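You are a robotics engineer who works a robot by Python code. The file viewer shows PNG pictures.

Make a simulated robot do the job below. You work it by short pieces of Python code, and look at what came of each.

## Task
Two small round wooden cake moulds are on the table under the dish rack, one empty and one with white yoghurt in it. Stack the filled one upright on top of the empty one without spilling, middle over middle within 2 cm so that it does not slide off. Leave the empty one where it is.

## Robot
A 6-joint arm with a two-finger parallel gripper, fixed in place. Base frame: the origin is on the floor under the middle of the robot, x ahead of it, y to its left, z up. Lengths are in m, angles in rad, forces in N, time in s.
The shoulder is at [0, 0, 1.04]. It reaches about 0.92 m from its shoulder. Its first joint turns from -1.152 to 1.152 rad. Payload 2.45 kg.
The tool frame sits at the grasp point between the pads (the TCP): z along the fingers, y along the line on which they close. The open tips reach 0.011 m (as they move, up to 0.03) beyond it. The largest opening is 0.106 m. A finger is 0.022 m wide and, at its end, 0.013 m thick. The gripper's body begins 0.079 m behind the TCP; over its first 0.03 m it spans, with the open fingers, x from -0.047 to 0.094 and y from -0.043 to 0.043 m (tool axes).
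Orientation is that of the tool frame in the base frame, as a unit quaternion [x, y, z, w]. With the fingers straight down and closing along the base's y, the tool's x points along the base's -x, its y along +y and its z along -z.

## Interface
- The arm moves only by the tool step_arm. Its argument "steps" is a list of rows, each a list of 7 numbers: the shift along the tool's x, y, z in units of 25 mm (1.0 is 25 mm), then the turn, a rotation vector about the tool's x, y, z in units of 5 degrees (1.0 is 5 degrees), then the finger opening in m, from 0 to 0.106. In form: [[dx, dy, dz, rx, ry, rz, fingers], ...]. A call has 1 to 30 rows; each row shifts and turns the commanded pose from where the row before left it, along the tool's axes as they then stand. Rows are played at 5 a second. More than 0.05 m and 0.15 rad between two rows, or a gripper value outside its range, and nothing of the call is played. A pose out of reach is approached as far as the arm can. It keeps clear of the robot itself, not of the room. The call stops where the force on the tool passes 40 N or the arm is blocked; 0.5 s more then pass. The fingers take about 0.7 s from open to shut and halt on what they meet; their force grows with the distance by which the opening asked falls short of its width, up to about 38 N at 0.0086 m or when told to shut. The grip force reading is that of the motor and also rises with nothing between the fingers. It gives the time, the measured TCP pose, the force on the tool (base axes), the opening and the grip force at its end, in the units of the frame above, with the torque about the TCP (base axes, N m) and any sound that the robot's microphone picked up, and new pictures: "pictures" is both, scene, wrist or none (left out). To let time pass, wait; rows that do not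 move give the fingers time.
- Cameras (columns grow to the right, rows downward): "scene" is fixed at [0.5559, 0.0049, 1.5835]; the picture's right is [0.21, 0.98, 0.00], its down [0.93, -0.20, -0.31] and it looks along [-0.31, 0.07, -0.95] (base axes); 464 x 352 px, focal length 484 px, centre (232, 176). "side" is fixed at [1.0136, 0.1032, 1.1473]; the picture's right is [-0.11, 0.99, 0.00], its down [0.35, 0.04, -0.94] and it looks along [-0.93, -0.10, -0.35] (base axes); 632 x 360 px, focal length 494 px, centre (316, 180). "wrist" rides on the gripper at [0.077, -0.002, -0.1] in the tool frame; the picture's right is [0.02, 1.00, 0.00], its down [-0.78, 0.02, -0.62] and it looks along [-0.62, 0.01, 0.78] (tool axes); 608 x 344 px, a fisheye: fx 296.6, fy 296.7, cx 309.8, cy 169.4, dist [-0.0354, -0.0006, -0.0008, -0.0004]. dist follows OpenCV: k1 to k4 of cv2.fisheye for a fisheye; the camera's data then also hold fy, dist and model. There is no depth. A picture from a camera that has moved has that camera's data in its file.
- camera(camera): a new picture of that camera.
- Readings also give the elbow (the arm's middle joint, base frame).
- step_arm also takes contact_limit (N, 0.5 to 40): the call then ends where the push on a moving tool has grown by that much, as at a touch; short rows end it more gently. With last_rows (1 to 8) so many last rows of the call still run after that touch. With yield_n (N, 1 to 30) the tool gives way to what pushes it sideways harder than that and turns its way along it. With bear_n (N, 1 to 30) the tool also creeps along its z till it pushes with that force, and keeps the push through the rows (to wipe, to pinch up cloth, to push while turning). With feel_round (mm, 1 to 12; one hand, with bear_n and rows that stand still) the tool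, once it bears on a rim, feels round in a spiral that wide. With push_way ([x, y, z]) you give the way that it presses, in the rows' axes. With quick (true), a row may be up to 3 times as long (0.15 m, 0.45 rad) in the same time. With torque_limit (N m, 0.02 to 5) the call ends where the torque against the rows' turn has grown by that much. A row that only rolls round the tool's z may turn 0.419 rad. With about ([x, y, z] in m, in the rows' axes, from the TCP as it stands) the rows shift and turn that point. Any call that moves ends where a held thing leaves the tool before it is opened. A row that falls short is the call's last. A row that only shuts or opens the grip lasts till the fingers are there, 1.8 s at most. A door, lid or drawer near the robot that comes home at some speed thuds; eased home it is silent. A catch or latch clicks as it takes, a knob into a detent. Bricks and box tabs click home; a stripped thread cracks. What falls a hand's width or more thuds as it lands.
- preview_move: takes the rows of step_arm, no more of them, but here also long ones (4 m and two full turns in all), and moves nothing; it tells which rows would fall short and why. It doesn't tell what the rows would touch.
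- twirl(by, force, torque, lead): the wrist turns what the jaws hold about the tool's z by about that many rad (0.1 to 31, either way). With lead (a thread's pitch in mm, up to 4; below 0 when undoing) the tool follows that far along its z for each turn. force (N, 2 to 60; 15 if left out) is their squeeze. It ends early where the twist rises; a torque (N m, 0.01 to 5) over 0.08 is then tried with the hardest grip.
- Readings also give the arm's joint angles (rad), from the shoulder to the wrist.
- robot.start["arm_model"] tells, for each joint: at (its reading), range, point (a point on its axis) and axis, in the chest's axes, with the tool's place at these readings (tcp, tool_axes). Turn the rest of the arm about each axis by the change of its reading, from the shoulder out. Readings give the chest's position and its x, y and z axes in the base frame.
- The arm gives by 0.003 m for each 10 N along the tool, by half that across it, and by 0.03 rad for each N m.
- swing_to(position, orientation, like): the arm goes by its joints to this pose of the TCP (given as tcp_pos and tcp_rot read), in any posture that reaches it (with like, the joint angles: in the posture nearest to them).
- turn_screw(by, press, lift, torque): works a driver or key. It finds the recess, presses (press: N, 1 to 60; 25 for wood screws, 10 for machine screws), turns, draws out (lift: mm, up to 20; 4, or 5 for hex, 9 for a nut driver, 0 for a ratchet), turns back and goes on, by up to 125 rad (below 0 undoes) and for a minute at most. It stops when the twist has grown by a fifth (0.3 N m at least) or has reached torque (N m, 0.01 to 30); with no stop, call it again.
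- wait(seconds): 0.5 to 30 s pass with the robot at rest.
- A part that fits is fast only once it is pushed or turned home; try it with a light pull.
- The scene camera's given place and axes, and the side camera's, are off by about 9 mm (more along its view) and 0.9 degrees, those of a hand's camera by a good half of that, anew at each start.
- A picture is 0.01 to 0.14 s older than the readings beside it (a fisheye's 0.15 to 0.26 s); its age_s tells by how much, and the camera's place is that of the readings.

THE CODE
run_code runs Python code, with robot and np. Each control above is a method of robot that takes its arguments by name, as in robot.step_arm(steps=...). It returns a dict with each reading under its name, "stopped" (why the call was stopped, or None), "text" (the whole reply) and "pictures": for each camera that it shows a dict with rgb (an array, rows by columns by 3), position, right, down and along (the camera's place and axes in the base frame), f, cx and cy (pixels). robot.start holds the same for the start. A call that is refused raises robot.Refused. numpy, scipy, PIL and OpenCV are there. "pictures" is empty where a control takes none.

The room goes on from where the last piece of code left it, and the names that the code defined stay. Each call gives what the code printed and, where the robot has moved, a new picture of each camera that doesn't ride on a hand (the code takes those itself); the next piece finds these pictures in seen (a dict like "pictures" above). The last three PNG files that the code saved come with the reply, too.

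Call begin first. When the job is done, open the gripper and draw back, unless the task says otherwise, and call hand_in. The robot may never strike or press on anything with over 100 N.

Request:
begin()

```text
The code runs in /workdir/runs/start0.
time_s: 0.0
tcp_pos: [0.3199, 0.2376, 0.9808]
tcp_rot: [0.0, 1.0, 0.0, 0.002]
contact_force: [0.4, -0.4, -0.3]
moment: [-0.01, 0.05, -0.01]
finger_gap: 0.1062
grasp_force: 0.0
joint angles: [-0.635, 0.154, 0.0, 2.084, 0.0, 1.569, 0.635]
elbow: [0.0378, 0.0291, 1.3502]
chest position: [-0.0006, -0.0006, 1.0402]
chest axes: [[1.0, -0.0002, 0.0], [0.0002, 1.0, 0.0], [0.0, 0.0, 1.0]]
at 0 s; pictures: scene, side
```

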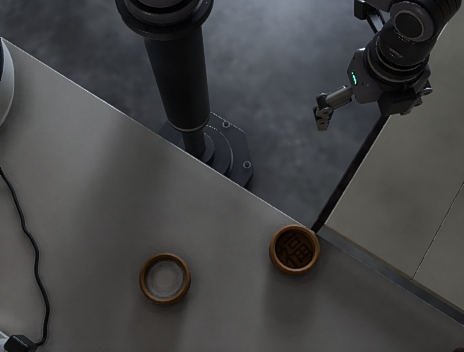

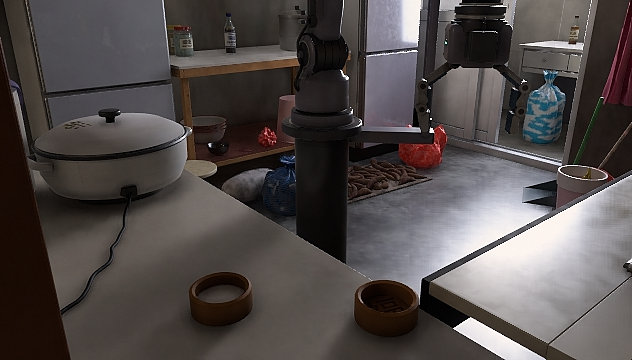

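```python
import pprint
from PIL import Image
s=robot.start
for k,v in s.items():
    if k!='pictures': print(k, v)
for k,p in s['pictures'].items():
    print(k,{a:b for a,b in p.items() if a!='rgb'})
    Image.fromarray(p['rgb']).resize((p['rgb'].shape[1]*3,p['rgb'].shape[0]*3),Image.LANCZOS).save(k+'.png')
w=robot.camera(camera='wrist')
p=w['pictures']['wrist']
print({a:b for a,b in p.items() if a!='rgb'})
Image.fromarray(p['rgb']).resize((1216,688),Image.LANCZOS).save('wrist.png')
```

```text
stopped None
text time_s: 0.0
tcp_pos: [0.3199, 0.2376, 0.9808]
tcp_rot: [0.0, 1.0, 0.0, 0.002]
contact_force: [0.4, -0.4, -0.3]
moment: [-0.01, 0.05, -0.01]
finger_gap: 0.1062
grasp_force: 0.0
joint angles: [-0.635, 0.154, 0.0, 2.084, 0.0, 1.569, 0.635]
elbow: [0.0378, 0.0291, 1.3502]
chest position: [-0.0006, -0.0006, 1.0402]
chest axes: [[1.0, -0.0002, 0.0], [0.0002, 1.0, 0.0], [0.0, 0.0, 1.0]]
time_s 0.0
tcp_pos [0.3199, 0.2376, 0.9808]
tcp_rot [0.0, 1.0, 0.0, 0.002]
contact_force [0.4, -0.4, -0.3]
moment [-0.01, 0.05, -0.01]
finger_gap 0.1062
grasp_force 0.0
joint angles [-0.635, 0.154, 0.0, 2.084, 0.0, 1.569, 0.635]
elbow [0.0378, 0.0291, 1.3502]
chest position [-0.0006, -0.0006, 1.0402]
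chest axes [[1.0, -0.0002, 0.0], [0.0002, 1.0, 0.0], [0.0, 0.0, 1.0]]
arm_model {'at': [-0.63547, 0.15324, 0.0, 2.08427, -0.00035, 1.5694, 0.636], 'range': [[-1.11701, 1.11701], [-0.90757, 1.46608], [0.0, 0.0], [0.48869, 2.9147], [-2.86234, 2.86234], [-2.00713, 2.00713], [-3.00197, 3.00197]], 'point': [[0.0, 0.0, -0.115], [0.0, 0.0, 0.0], [0.0115, 0.0085, 0.0925], [0.0383, 0.0283, 0.3083], [0.2402, 0.1772, 0.1669], [0.3207, 0.2365, 0.1669], [0.3207, 0.2366, 0.1029]], 'axis': [[0.0, 0.0, -1.0], [0.0, 0.0, 0.0], [0.0, 0.0, 0.0], [0.0, 0.0, 0.0], [0.8048, 0.5936, 0.0], [-0.5936, 0.8048, -0.0003], [0.0013, 0.0006, -1.0]], 'slides': [False, False, False, False, False, False, False], 'tcp': [0.321, 0.2367, -0.0591], 'tool_axes': [[-1.0, 0.0004, -0.0013], [0.0004, 1.0, 0.0006], [0.0013, 0.0006, -1.0]]}
scene {'position': array([0.5559, 0.0049, 1.5835]), 'right': array([0.207 , 0.9783, 0.    ]), 'down': array([ 0.9288, -0.1965, -0.3143]), 'along': array([-0.3075,  0.0651, -0.9493]), 'f': 483.6, 'cx': 232.0, 'cy': 176.0, 'age_s': 0.052}
wrist {'position': array([0.2439, 0.2339, 1.08  ]), 'right': array([-1.990e-02,  9.998e-01,  6.000e-04]), 'down': array([0.7827, 0.0151, 0.6222]), 'along': array([ 0.6221,  0.0129, -0.7828]), 'f': 296.6, 'cx': 309.8, 'cy': 169.4, 'fy': 296.7, 'dist': array([-0.0354, -0.0006, -0.0008, -0.0004]), 'model': 'fisheye', 'age_s': 0.19}
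side {'position': array([1.0136, 0.1032, 1.1473]), 'right': array([-0.111 ,  0.9938,  0.    ]), 'down': array([ 0.3499,  0.0391, -0.936 ]), 'along': array([-0.9302, -0.1038, -0.352 ]), 'f': 494.5, 'cx': 316.0, 'cy': 180.0, 'age_s': 0.065}
{'position': array([0.2439, 0.2339, 1.08  ]), 'right': array([-1.990e-02,  9.998e-01,  6.000e-04]), 'down': array([0.7827, 0.0151, 0.6222]), 'along': array([ 0.6221,  0.0129, -0.7828]), 'f': 296.6, 'cx': 309.8, 'cy': 169.4, 'fy': 296.7, 'dist': array([-0.0354, -0.0006, -0.0008, -0.0004]), 'model': 'fisheye', 'age_s': 0.19}
at 0 s; pictures: scene.png, side.png, wrist.png
```

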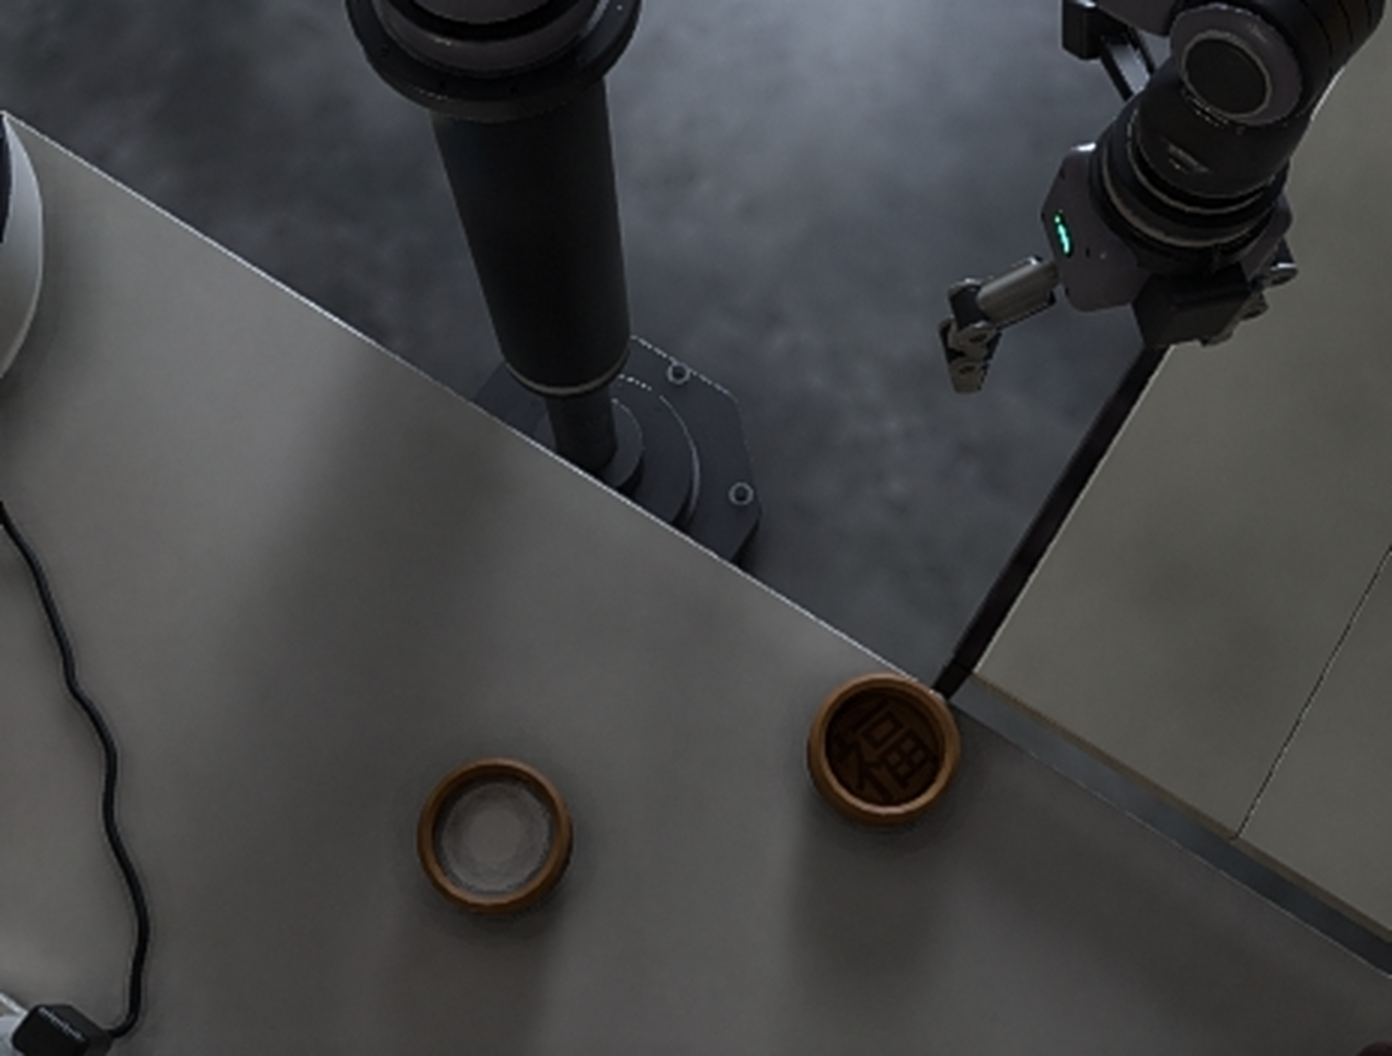

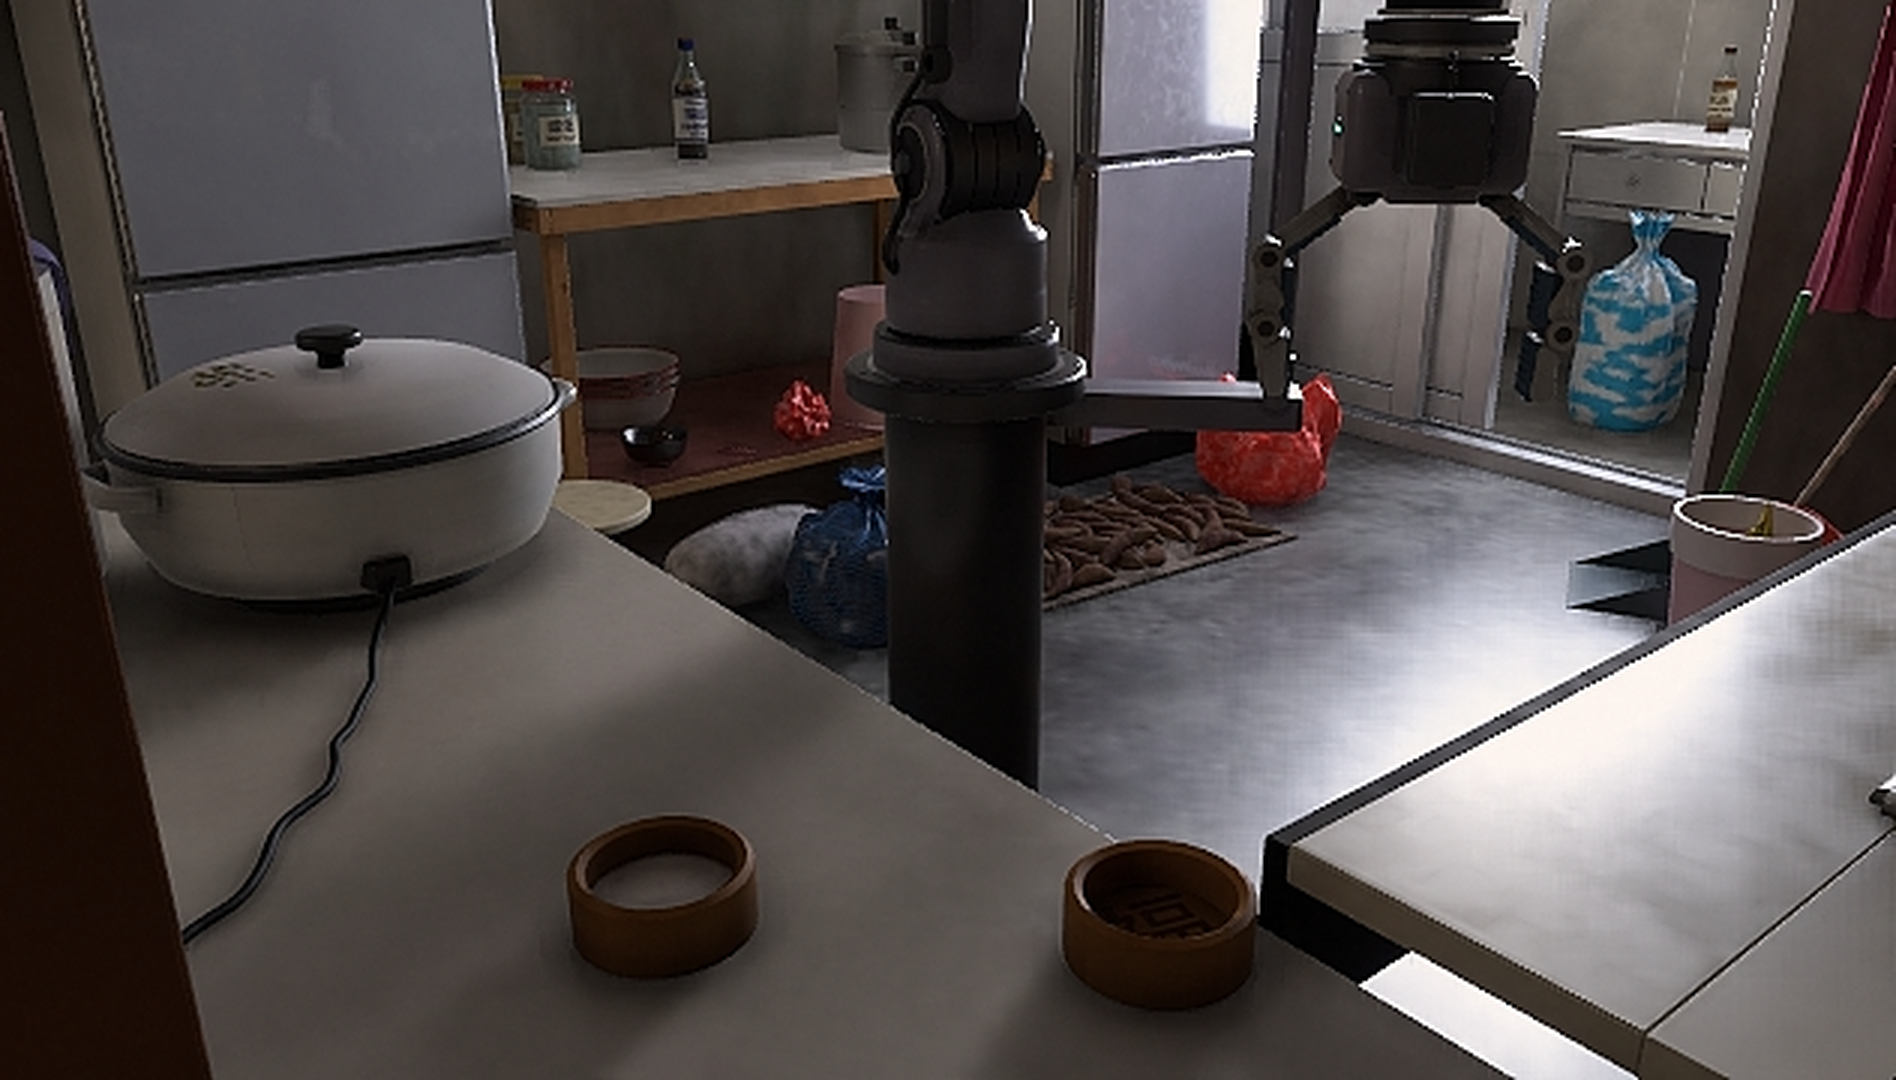

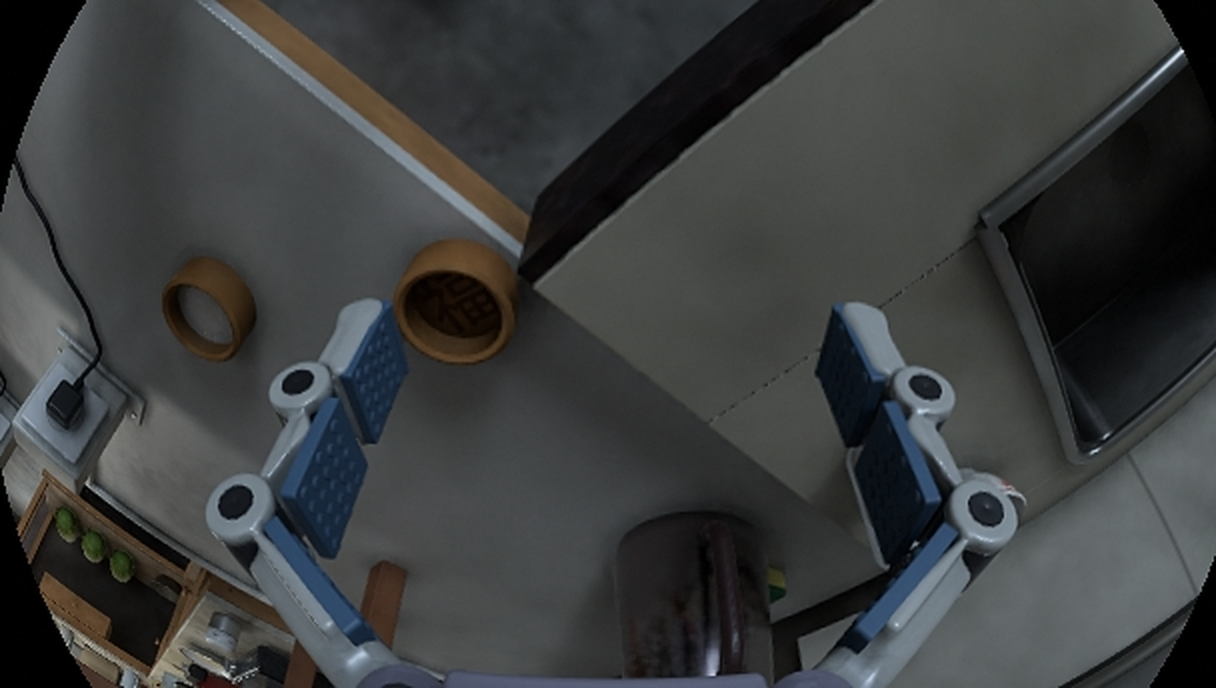

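```python
import cv2
from scipy.spatial.transform import Rotation as R
from scipy.optimize import least_squares
def ray(p,u,v):
    if p.get('model')=='fisheye':
        K=np.array([[p['f'],0,p['cx']],[0,p['fy'],p['cy']],[0,0,1]])
        x,y=(u-p['cx'])/p['f'],(v-p['cy'])/p['fy']
        td=np.hypot(x,y); t=td; k=p['dist']
        for i in range(20):
            t=td/(1+k[0]*t**2+k[1]*t**4+k[2]*t**6+k[3]*t**8)
        d=np.sin(t)*(x*p['right']+y*p['down'])/max(td,1e-9)+np.cos(t)*p['along']
    else:
        d=(u-p['cx'])/p['f']*p['right']+(v-p['cy'])/p['f']*p['down']+p['along']
    return d/np.linalg.norm(d)
def proj(p,X):
    X=np.atleast_2d(X)-p['position']
    x,y,z=X@p['right'],X@p['down'],X@p['along']
    if p.get('model')=='fisheye':
        r=np.hypot(x,y); t=np.arctan2(r,z); k=p['dist']
        td=t*(1+k[0]*t**2+k[1]*t**4+k[2]*t**6+k[3]*t**8)
        return np.c_[p['cx']+p['f']*td*x/r,p['cy']+p['fy']*td*y/r]
    return np.c_[p['cx']+p['f']*x/z,p['cy']+p['f']*y/z]
def tri(obs):
    A=np.zeros((3,3));b=np.zeros(3)
    for p,u,v in obs:
        d=ray(p,u,v);M=np.eye(3)-np.outer(d,d);A+=M;b+=M@p['position']
    X=np.linalg.solve(A,b)
    return X,[np.round(np.linalg.norm(np.cross(X-p['position'],ray(p,u,v))),4) for p,u,v in obs]
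def onz(p,u,v,z):
    d=ray(p,u,v);return p['position']+d*(z-p['position'][2])/d[2]
sc0=s['pictures']['scene'];sd0=s['pictures']['side'];w0=w['pictures']['wrist']
F=tri([(sc0,495/3-.33,835/3-.33),(sd0,662/3-.33,866/3-.33),(w0,203/2,317/2)]);print(F)
E=tri([(sc0,886/3-.33,747/3-.33),(sd0,1160/3-.33,893/3-.33),(w0,454/2,314/2)]);print(E)
print(tri([(sc0,495/3-.33,835/3-.33),(sd0,662/3-.33,866/3-.33)]))
print(tri([(sc0,886/3-.33,747/3-.33),(sd0,1160/3-.33,893/3-.33)]))
for X,wd in ((F[0],188/3),(E[0],192/3)):
    print((X-sd0['position'])@sd0['along']*wd/sd0['f'])
for X,wd in ((F[0],153/3),(E[0],152/3)):
    print((X-sc0['position'])@sc0['along']*wd/sc0['f'])
def crop(p,box,sc,name,gain=1.0):
    im=Image.fromarray(np.clip(p['rgb'].astype(float)*gain,0,255).astype(np.uint8)).crop(box)
    im.resize((im.width*sc,im.height*sc),Image.BICUBIC).save(name)
crop(sd0,(170,255,440,350),6,'a.png',2)
crop(w0,(0,172,608,344),3,'b.png',1.5)
```

```text
(array([ 0.45697437, -0.08393788,  0.78075242]), [np.float64(0.0119), np.float64(0.0065), np.float64(0.0092)])
(array([0.45275393, 0.13446198, 0.7828091 ]), [np.float64(0.0101), np.float64(0.0073), np.float64(0.0074)])
(array([ 0.44402937, -0.08943978,  0.7664702 ]), [np.float64(0.0039), np.float64(0.0039)])
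(array([0.44050887, 0.13639657, 0.76648951]), [np.float64(0.0021), np.float64(0.0021)])
0.08442864200564819
0.08370537543825818
0.08296301186119284
0.08384178433185492
at 0 s; pictures: a.png, b.png
```

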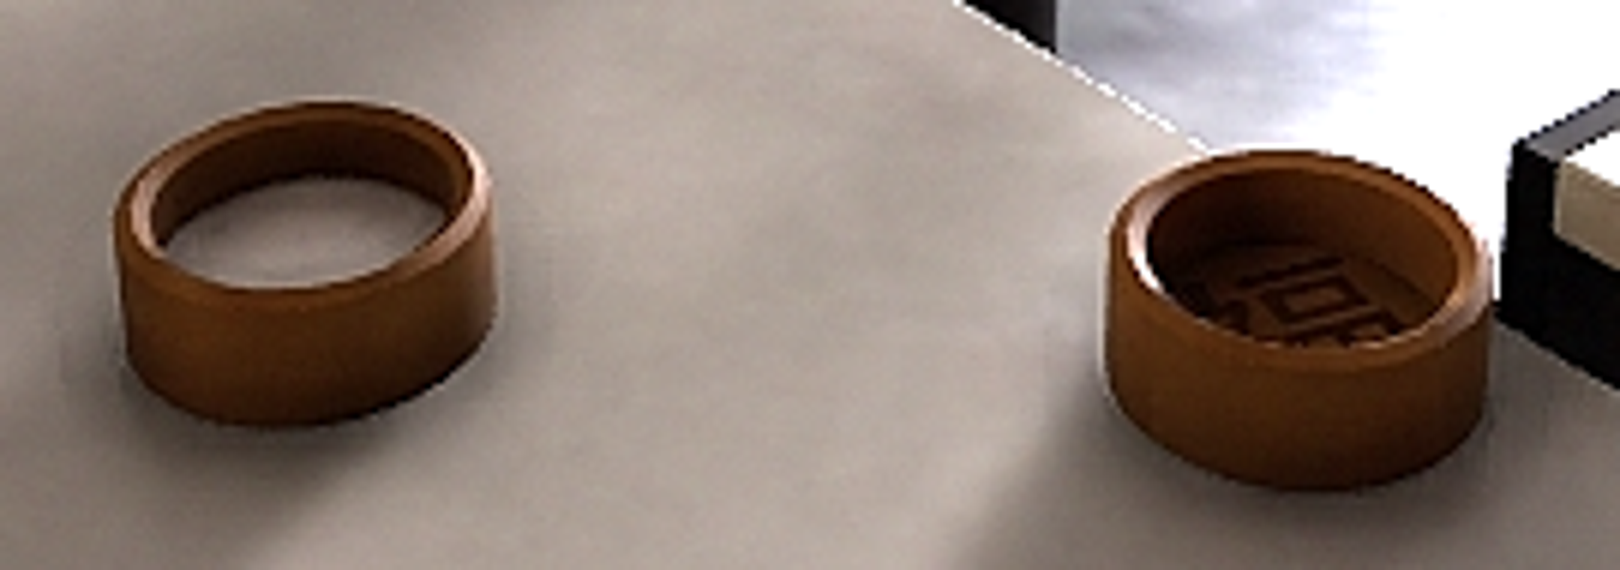

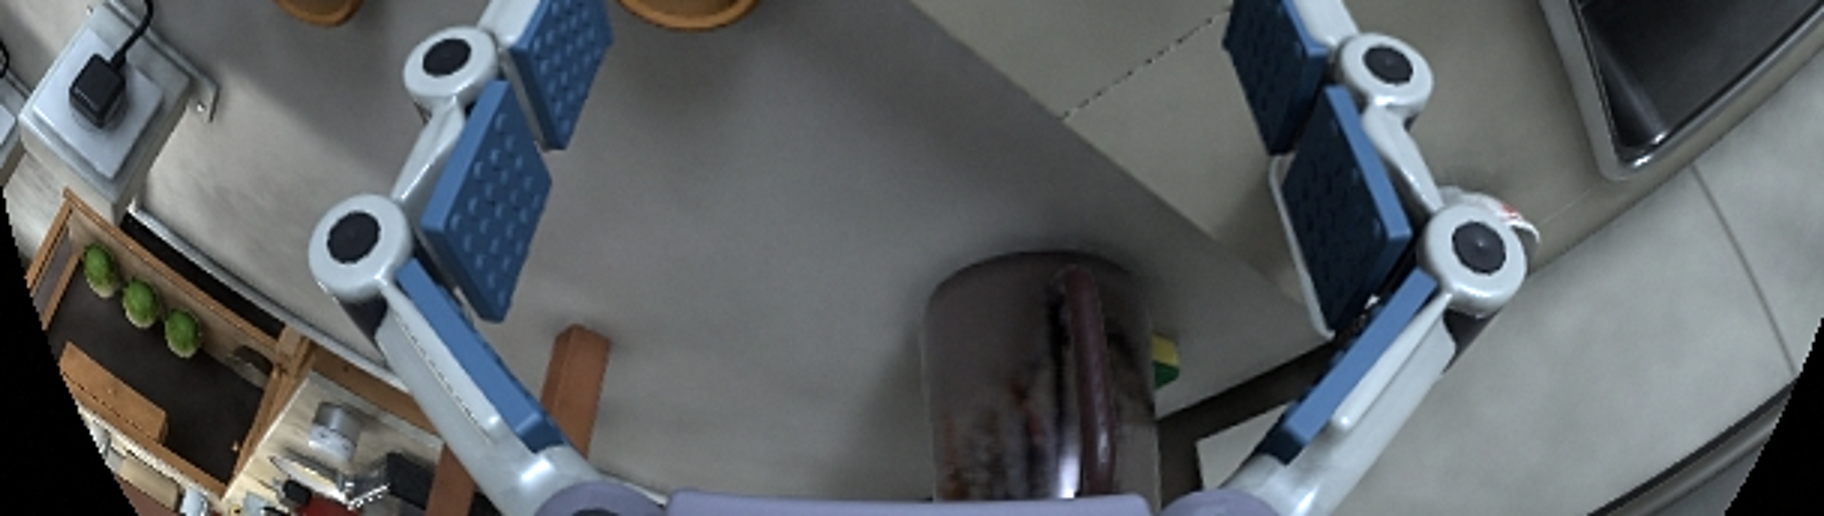

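```python
last=s
def pose(r=None):
    r=r or last
    return np.array(r['tcp_pos']),R.from_quat(r['tcp_rot'])
DOWN=R.from_quat([0,1,0,0])
def yaw(a): return R.from_euler('z',a,degrees=True)*DOWN
def mkrows(p0,R0,p1,R1,g,vmax=0.02,wmax=0.08,smooth=True,n=None):
    p1=np.array(p1,float)
    rv=(R0.inv()*R1).as_rotvec()
    fac=1.5 if smooth else 1
    if n is None: n=int(max(1,np.ceil(fac*max(np.linalg.norm(p1-p0)/vmax,np.linalg.norm(rv)/wmax))))
    t=np.linspace(0,1,n+1)
    if smooth: t=t*t*(3-2*t)
    rows=[]
    for i in range(n):
        Ri=R0*R.from_rotvec(rv*t[i]);dt=t[i+1]-t[i]
        rows.append(list(Ri.inv().apply((p1-p0)*dt)/0.025)+list(rv*dt/np.radians(5))+[g])
    return [[float(x) for x in r] for r in rows]
def rep(r):
    print('t',r['time_s'],'pos',r['tcp_pos'],'rot',r['tcp_rot'],'F',r['contact_force'],'M',r['moment'],'gap',r['finger_gap'],'gf',r['grasp_force'],'stop',r['stopped'])
def go(p1,R1,g,vmax=0.02,wmax=0.08,smooth=True,n=None,**kw):
    global last
    p0,R0=pose()
    rows=mkrows(p0,R0,p1,R1,g,vmax,wmax,smooth,n)
    for i in range(0,len(rows),30):
        last=robot.step_arm(steps=rows[i:i+30],**kw)
        if last['stopped']: break
    rep(last);return last
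def wpic(name=None,gain=1.3):
    robot.wait(seconds=0.5)
    p=robot.camera(camera='wrist')['pictures']['wrist']
    if name: crop(p,(0,0,608,344),2,name,gain)
    return p
go([0.36,0.135,0.96],DOWN,0.106,vmax=0.03)
w1=wpic('w1.png')
go([0.38,0.02,0.94],DOWN,0.106,vmax=0.03)
w2=wpic('w2.png')
go([0.40,-0.085,0.92],DOWN,0.106,vmax=0.03)
w3=wpic('w3.png')
```

```text
t 1.6 pos [0.3609, 0.1341, 0.958] rot [0.0, 1.0, 0.001, 0.001] F [0.0, 0.1, 0.6] M [0.0, -0.03, 0.01] gap 0.1062 gf 0.1 stop None
t 3.7 pos [0.3786, 0.0209, 0.9419] rot [0.0, 1.0, -0.001, -0.001] F [-0.2, -0.1, -0.2] M [-0.03, 0.02, -0.05] gap 0.1062 gf 0.0 stop None
t 5.9 pos [0.4004, -0.0849, 0.9191] rot [0.0, 1.0, -0.001, -0.001] F [0.1, -0.6, 0.2] M [0.02, -0.02, -0.01] gap 0.1062 gf 0.1 stop None
at 6 s; pictures: scene, side, w1.png, w2.png, w3.png
```

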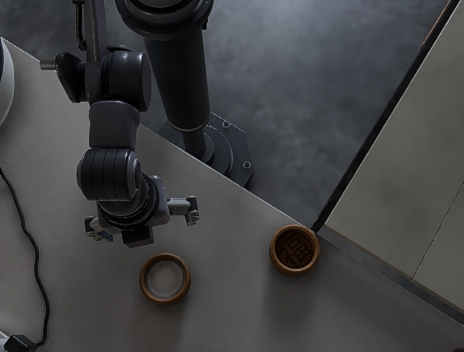

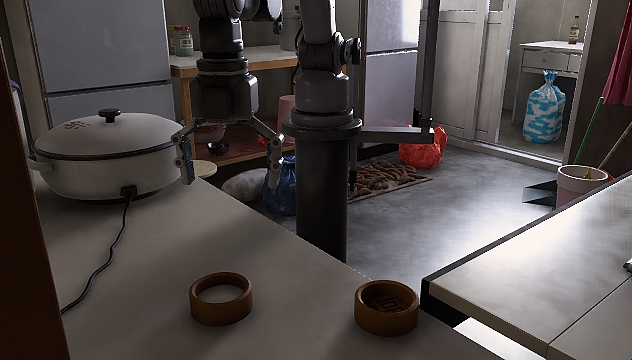

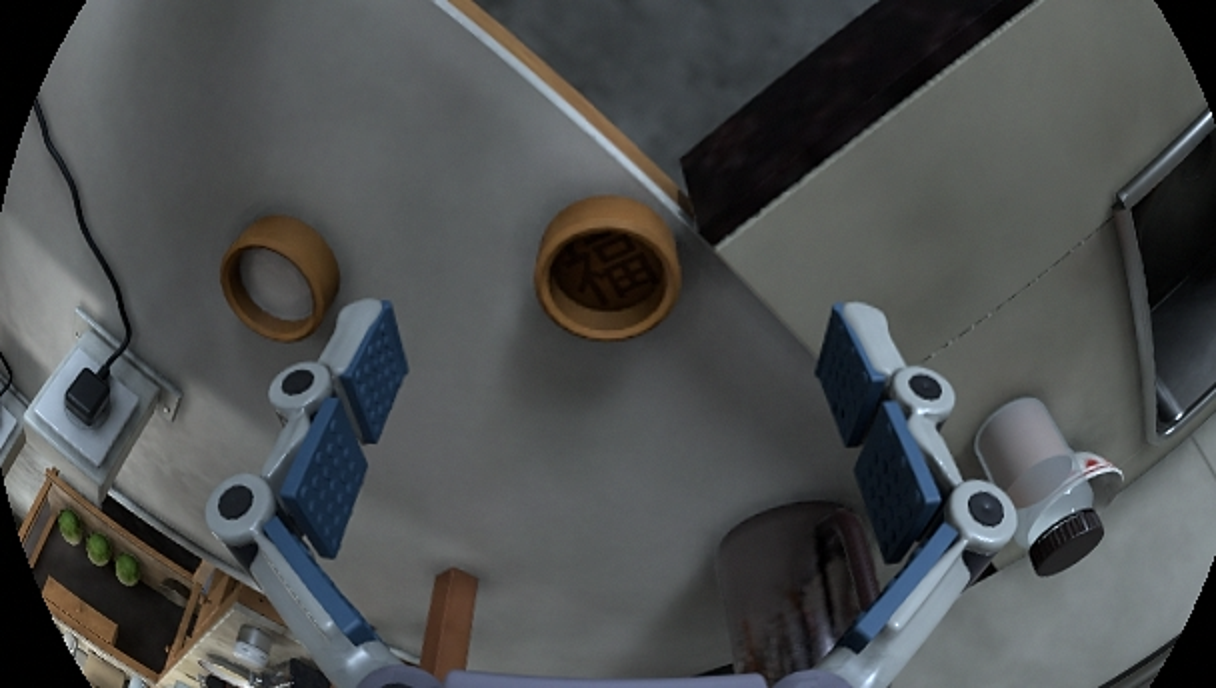

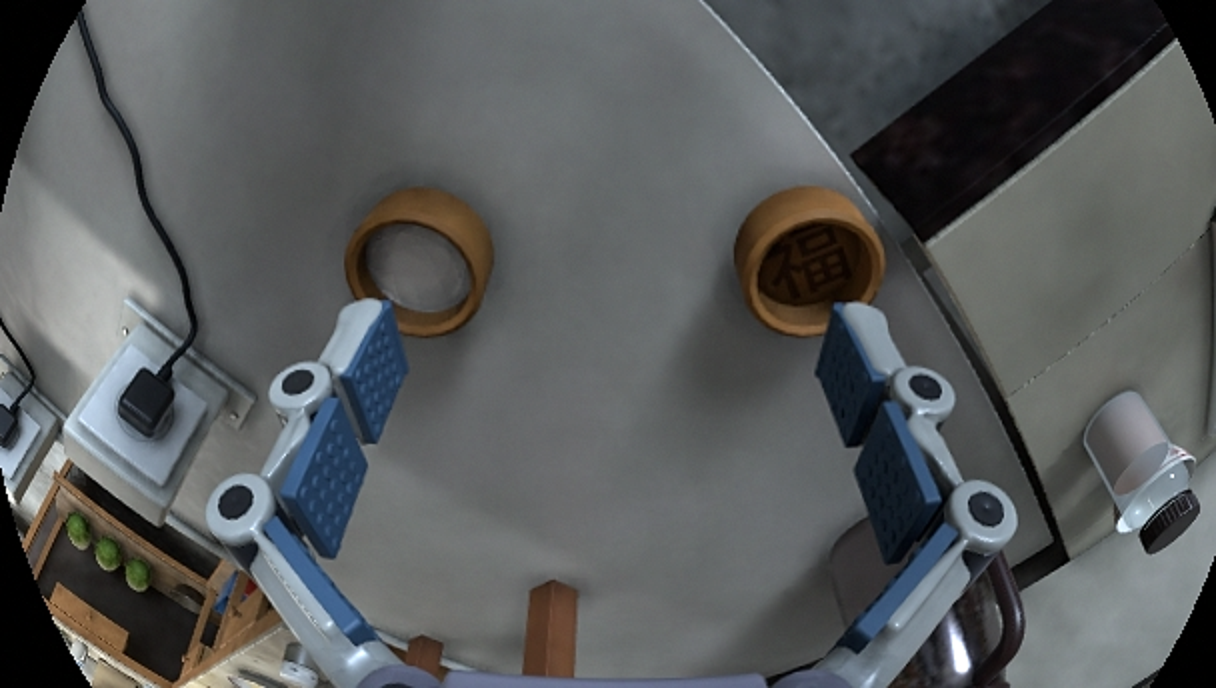

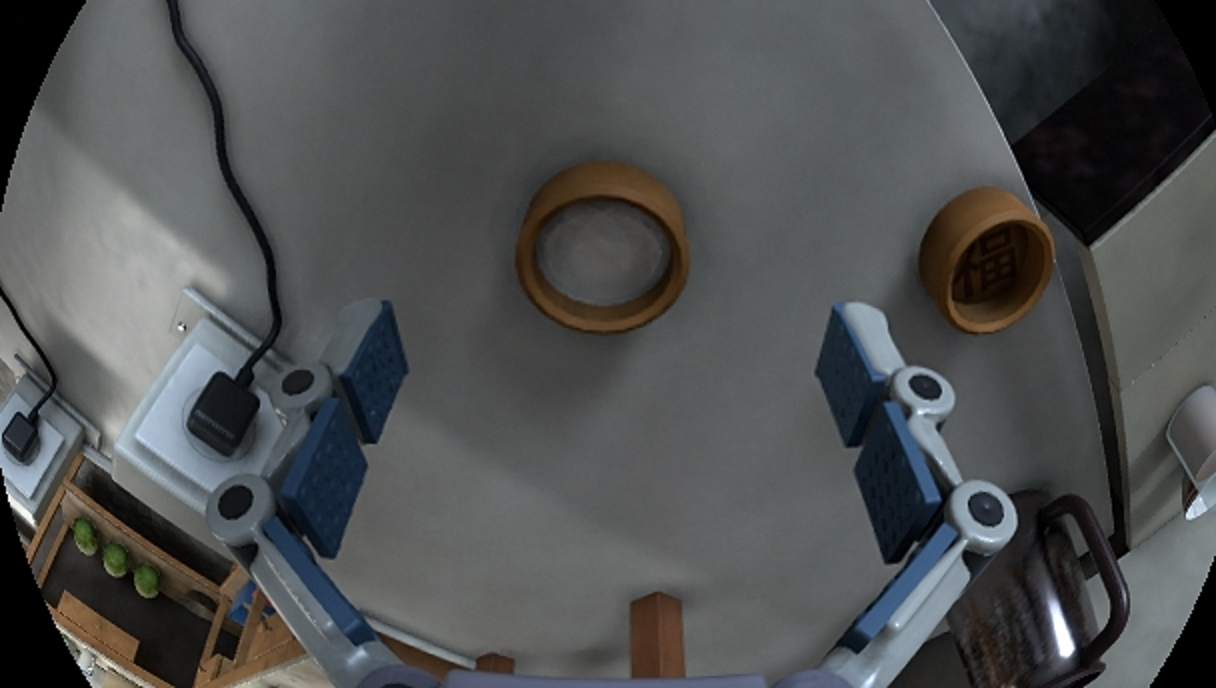

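```python
views=[(w0,np.array(s['tcp_pos']),R.from_quat(s['tcp_rot']))]
go([0.42,-0.05,0.90],yaw(40),0.106,vmax=0.03,wmax=0.12)
w4=wpic('w4.png')
go([0.42,0.09,0.90],yaw(-40),0.106,vmax=0.03,wmax=0.12)
w5=wpic('w5.png')
go([0.45,0.135,0.87],DOWN,0.106,vmax=0.03,wmax=0.12)
w6=wpic()
go([0.45,-0.085,0.87],DOWN,0.106,vmax=0.03,wmax=0.12)
w7=wpic('w7.png')
```

```text
t 8.5 pos [0.4217, -0.0516, 0.9023] rot [-0.341, 0.94, 0.0, -0.001] F [0.5, 0.6, 0.1] M [0.01, 0.0, 0.02] gap 0.1062 gf 0.1 stop None
t 12.9 pos [0.4193, 0.0903, 0.8987] rot [0.341, 0.94, -0.001, 0.001] F [0.1, -0.9, 0.1] M [0.0, -0.05, 0.01] gap 0.1062 gf 0.0 stop None
t 15.5 pos [0.4485, 0.1361, 0.8689] rot [0.0, 1.0, 0.001, -0.001] F [0.3, -0.3, 0.3] M [0.03, -0.01, 0.0] gap 0.1062 gf 0.0 stop None
t 18.7 pos [0.4507, -0.0859, 0.8706] rot [0.001, 1.0, 0.002, -0.001] F [-0.7, -0.9, -0.6] M [-0.03, 0.02, -0.01] gap 0.1062 gf 0.0 stop None
at 19 s; pictures: scene, side, w4.png, w5.png, w7.png
```

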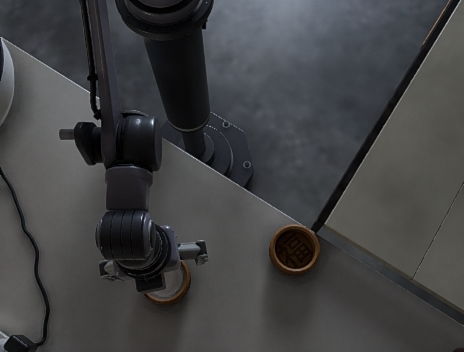

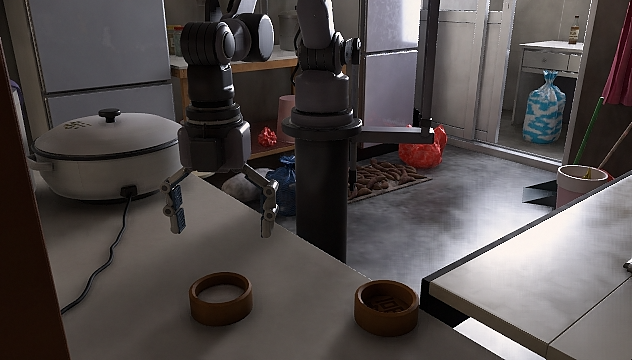

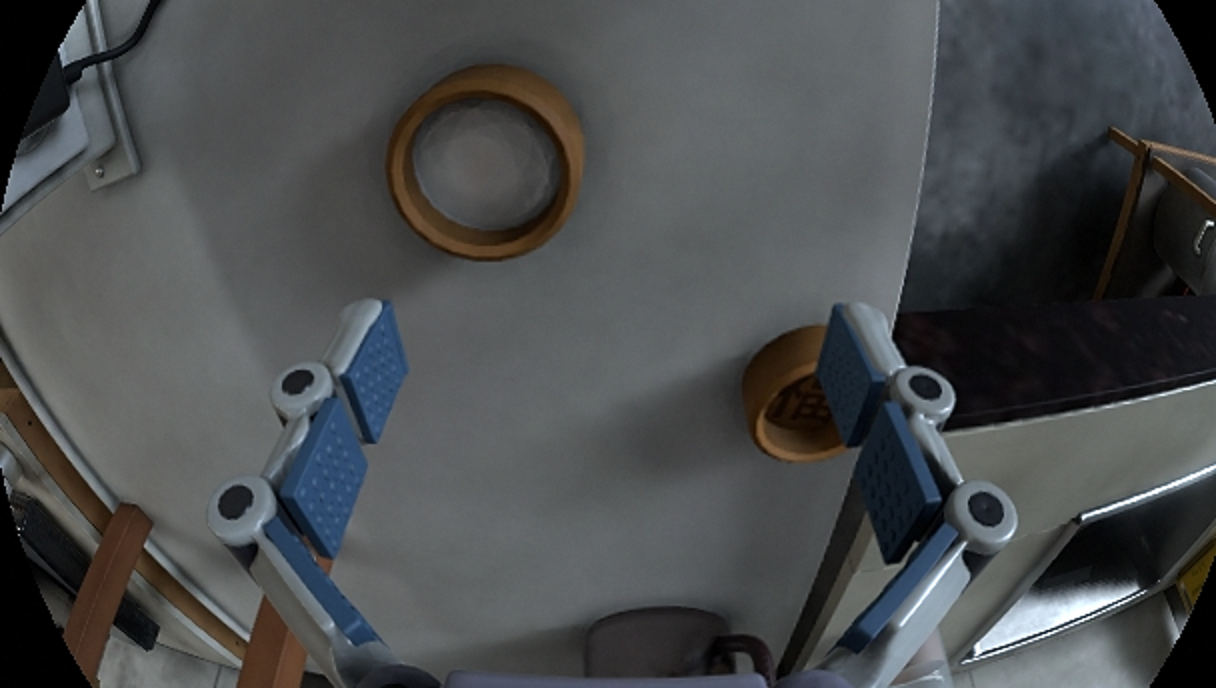

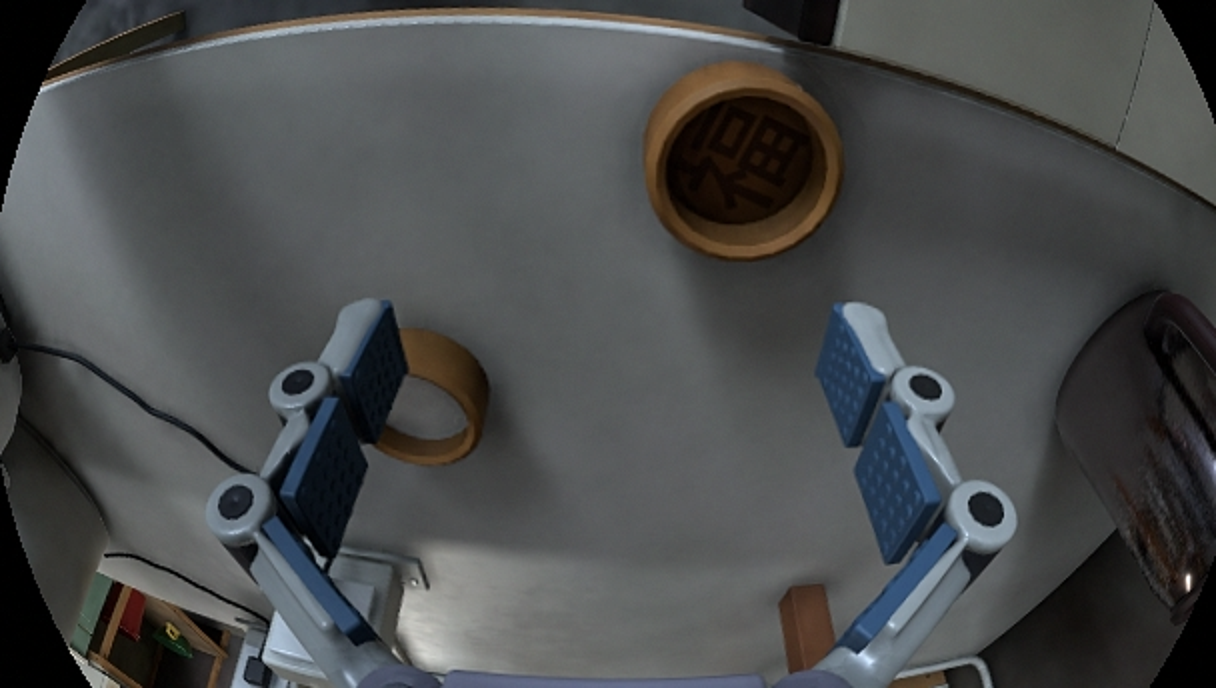

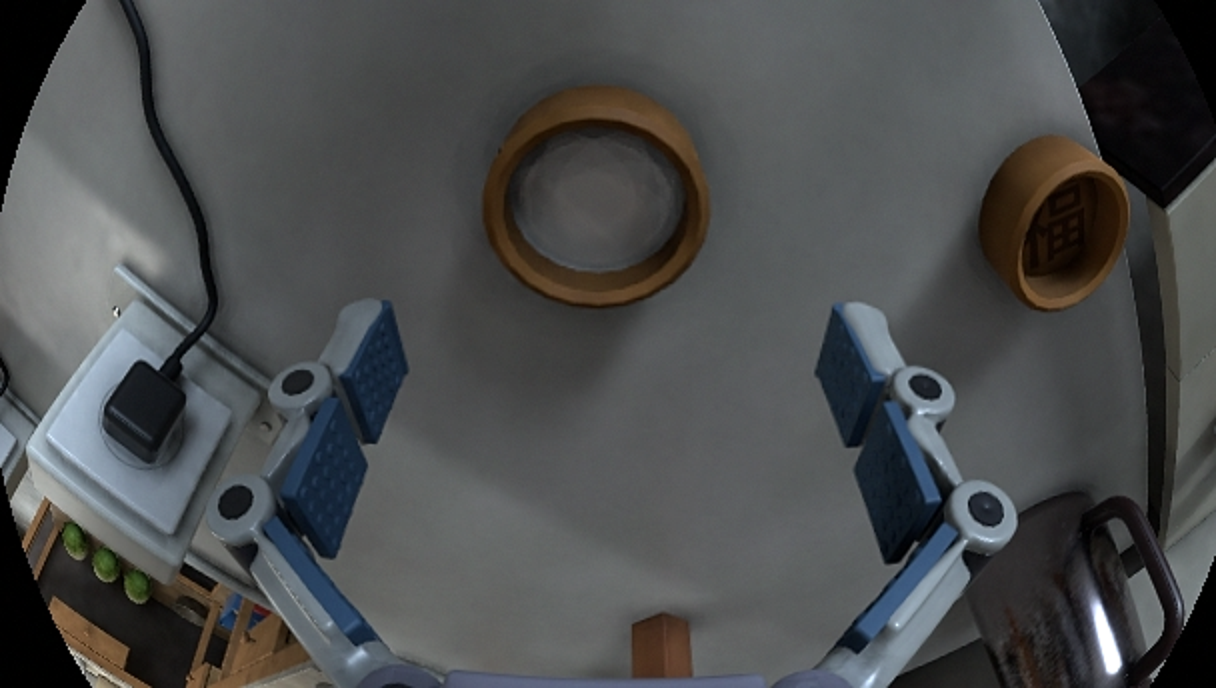

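```python
W=[w0,w1,w2,w3,w4,w5,w6,w7]
def orange(p):
    im=cv2.GaussianBlur(p['rgb'].astype(np.float32),(0,0),0.7)
    return (im[...,0]-im[...,2])/(im.sum(2)+20)
def outline(p,X,th=0.09):
    o=orange(p);m=(o>th).astype(np.uint8)
    c=proj(p,X)[0]
    n,lab,st,cen=cv2.connectedComponentsWithStats(m)
    best=None
    for i in range(1,n):
        if st[i,4]<300: continue
        d=np.hypot(st[i,0]+st[i,2]/2-c[0],st[i,1]+st[i,3]/2-c[1])
        if best is None or d<best[0]: best=(d,i)
    m=(lab==best[1]).astype(np.uint8)
    cs,_=cv2.findContours(m,cv2.RETR_EXTERNAL,cv2.CHAIN_APPROX_NONE)
    return max(cs,key=len)[:,0,:].astype(float)
use=[(0,0),(1,0),(3,0),(4,0),(6,0),(7,0),(1,1),(3,1),(5,1),(6,1),(7,1),(2,0),(2,1)]
C0=[np.array([.455,-.085,.77]),np.array([.452,.135,.77])]
obs=[(i,j,outline(W[i],C0[j])) for i,j in use]
def adj(p,c):
    B=np.c_[p['right'],p['down'],p['along']]
    q=dict(p);B2=B@R.from_rotvec(c[:3]).as_matrix()
    q['right'],q['down'],q['along']=B2.T;q['position']=p['position']+B@c[3:6]
    return q
ang=np.linspace(0,2*np.pi,72,endpoint=False)
def circ(x,y,z,r): return np.c_[x+r*np.cos(ang),y+r*np.sin(ang),z+0*ang]
def cyl(x,y,zt,h,r,ch=0.002): return np.vstack([circ(x,y,zt,r-ch),circ(x,y,zt-ch,r),circ(x,y,zt-h+ch,r),circ(x,y,zt-h,r-ch)])
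from scipy.spatial import ConvexHull
def sdist(P,pts):
    eq=ConvexHull(P).equations
    return (pts@eq[:,:2].T+eq[:,2]).max(1)
def res(x):
    out=[]
    for i,j,pts in obs:
        q=adj(W[i],x[:6])
        out.append(sdist(proj(q,cyl(x[6+2*j],x[7+2*j],x[10],x[11],x[12])),pts[::2])+0.5)
    out.append(x[:3]/0.008*2);out.append(x[3:6]/0.004*2)
    return np.concatenate(out)
x0=np.r_[np.zeros(6),.455,-.085,.452,.135,.78,.035,.042]
sol=least_squares(res,x0,loss='soft_l1',f_scale=0.5,x_scale=0.001)
X=sol.x;print(np.round(X,4),np.median(abs(sol.fun)))
tiles=[]
for i,j,pts in obs:
    q=adj(W[i],X[:6]);P=proj(q,cyl(X[6+2*j],X[7+2*j],X[10],X[11],X[12]))
    print(i,j,np.round(np.percentile(sdist(P,pts)+.5,[10,50,90]),2))
    c=P.mean(0).astype(int);im=cv2.resize(np.clip(W[i]['rgb']*1.5,0,255).astype(np.uint8),None,fx=3,fy=3,interpolation=cv2.INTER_CUBIC)
    for u,v in P[::2]: cv2.circle(im,(int(u*3+1.5),int(v*3+1.5)),1,(0,255,0),-1)
    tiles.append(np.array(Image.fromarray(im).crop((c[0]*3-190,c[1]*3-190,c[0]*3+190,c[1]*3+190))))
Image.fromarray(np.vstack([np.hstack(tiles[k:k+4]) for k in (0,4,8)])).save('fit.png')
```

```text
[ 0.0011 -0.0103  0.0113  0.0044 -0.0013 -0.0164  0.4574 -0.0927  0.4557
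  0.1298  0.791   0.033   0.042 ] 0.42332712026021113
0 0 [-0.85  0.06  1.03]
1 0 [-0.46  0.1   0.69]
3 0 [-2.01 -0.05  1.43]
4 0 [-0.74 -0.19  0.31]
6 0 [-0.49 -0.02  0.45]
7 0 [-0.45  0.07  0.57]
1 1 [-0.48  0.22  0.81]
3 1 [-0.99 -0.16  0.87]
5 1 [-0.35  0.08  0.61]
6 1 [-0.36  0.09  0.64]
7 1 [-0.63  0.16  0.97]
2 0 [-14.2   -1.     0.86]
2 1 [-6.66  0.    1.24]
at 19 s; pictures: fit.png
```

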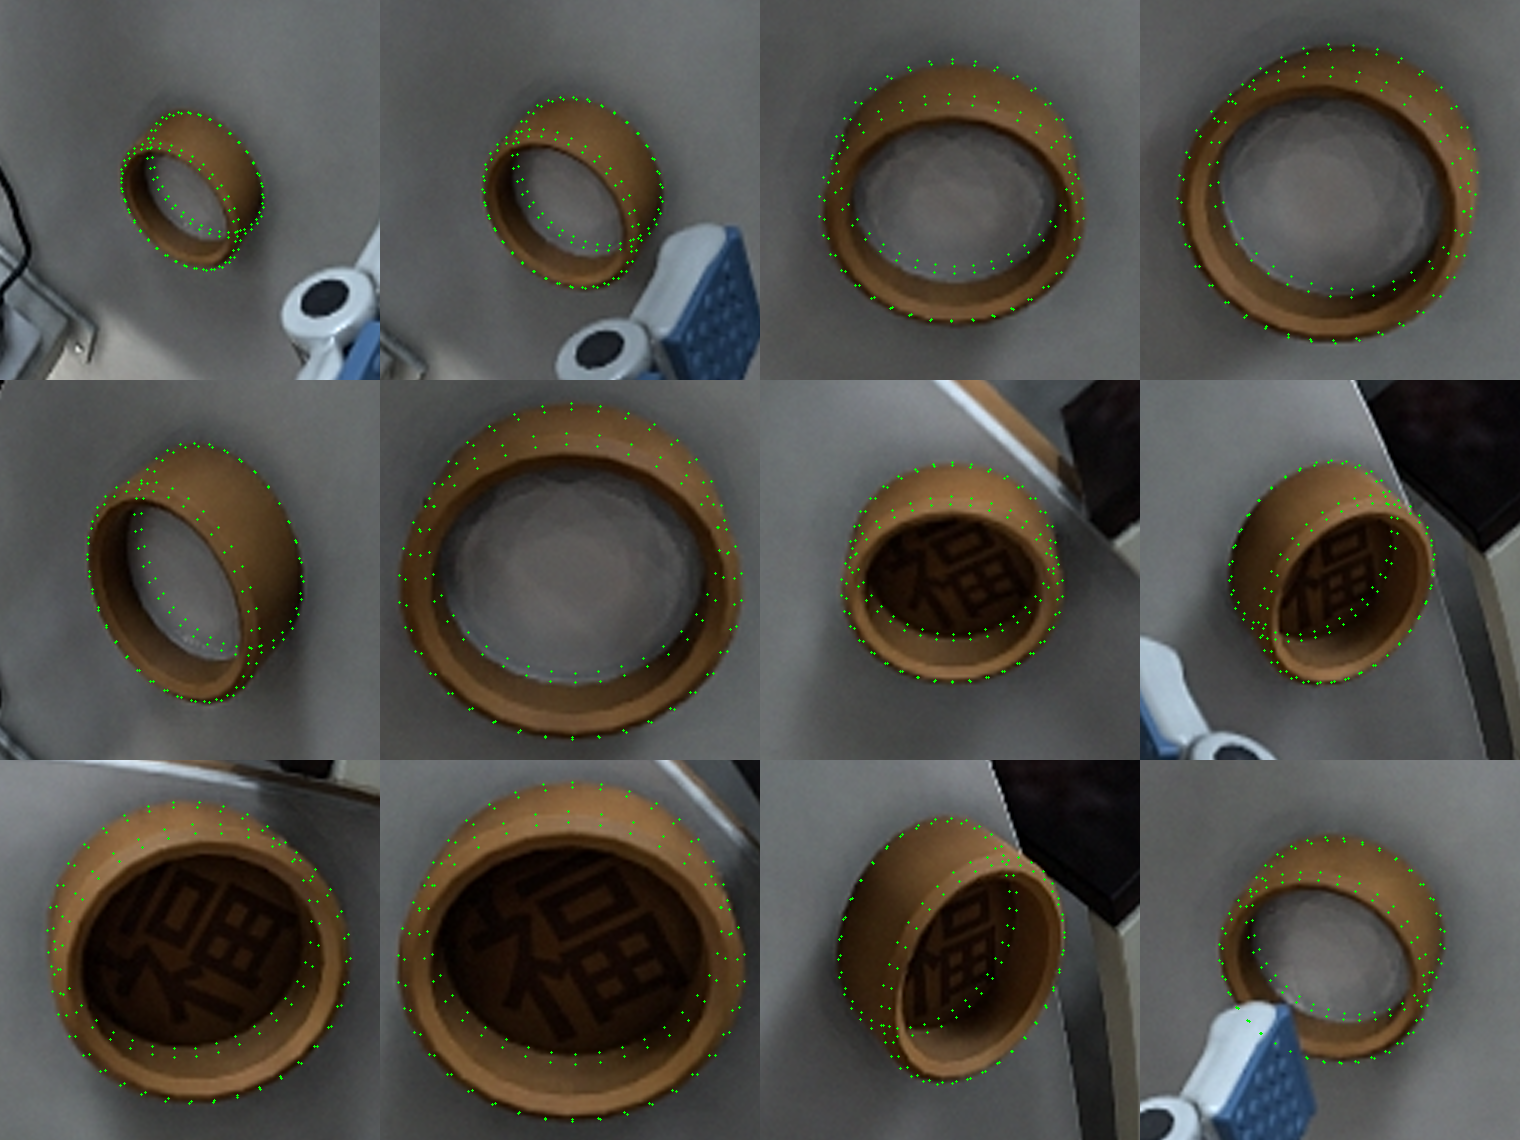

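```python
sdA=seen['side']
last=robot.step_arm(steps=[[0,0,0,0,0,0,0.083]]*3);rep(last)
w8=wpic()
sdB=robot.camera(camera='side')['pictures']['side']
last=robot.step_arm(steps=[[0,0,0,0,0,0,0.106]]*3);rep(last)
def cr(p,box,sc,gain=1.5):
    im=Image.fromarray(np.clip(p['rgb'].astype(float)*gain,0,255).astype(np.uint8)).crop(box)
    return np.array(im.resize((im.width*sc,im.height*sc),Image.BICUBIC))
Image.fromarray(np.vstack([np.hstack([cr(p,(150,135,250,235),6),cr(p,(360,135,460,235),6)]) for p in (w7,w8)])).save('f.png')
Image.fromarray(np.hstack([cr(p,(150,150,290,335),5,2) for p in (sdA,sdB)])).save('g.png')
```

```text
t 20.2 pos [0.4508, -0.0855, 0.8706] rot [0.001, 1.0, 0.001, -0.001] F [-0.3, 0.2, 0.8] M [-0.02, -0.03, 0.01] gap 0.083 gf 0.1 stop None
t 21.7 pos [0.4508, -0.0855, 0.8706] rot [0.001, 1.0, 0.001, 0.0] F [-0.1, -0.4, 0.4] M [-0.02, 0.02, -0.02] gap 0.106 gf 0.1 stop None
at 22 s; pictures: scene, side, f.png, g.png
```

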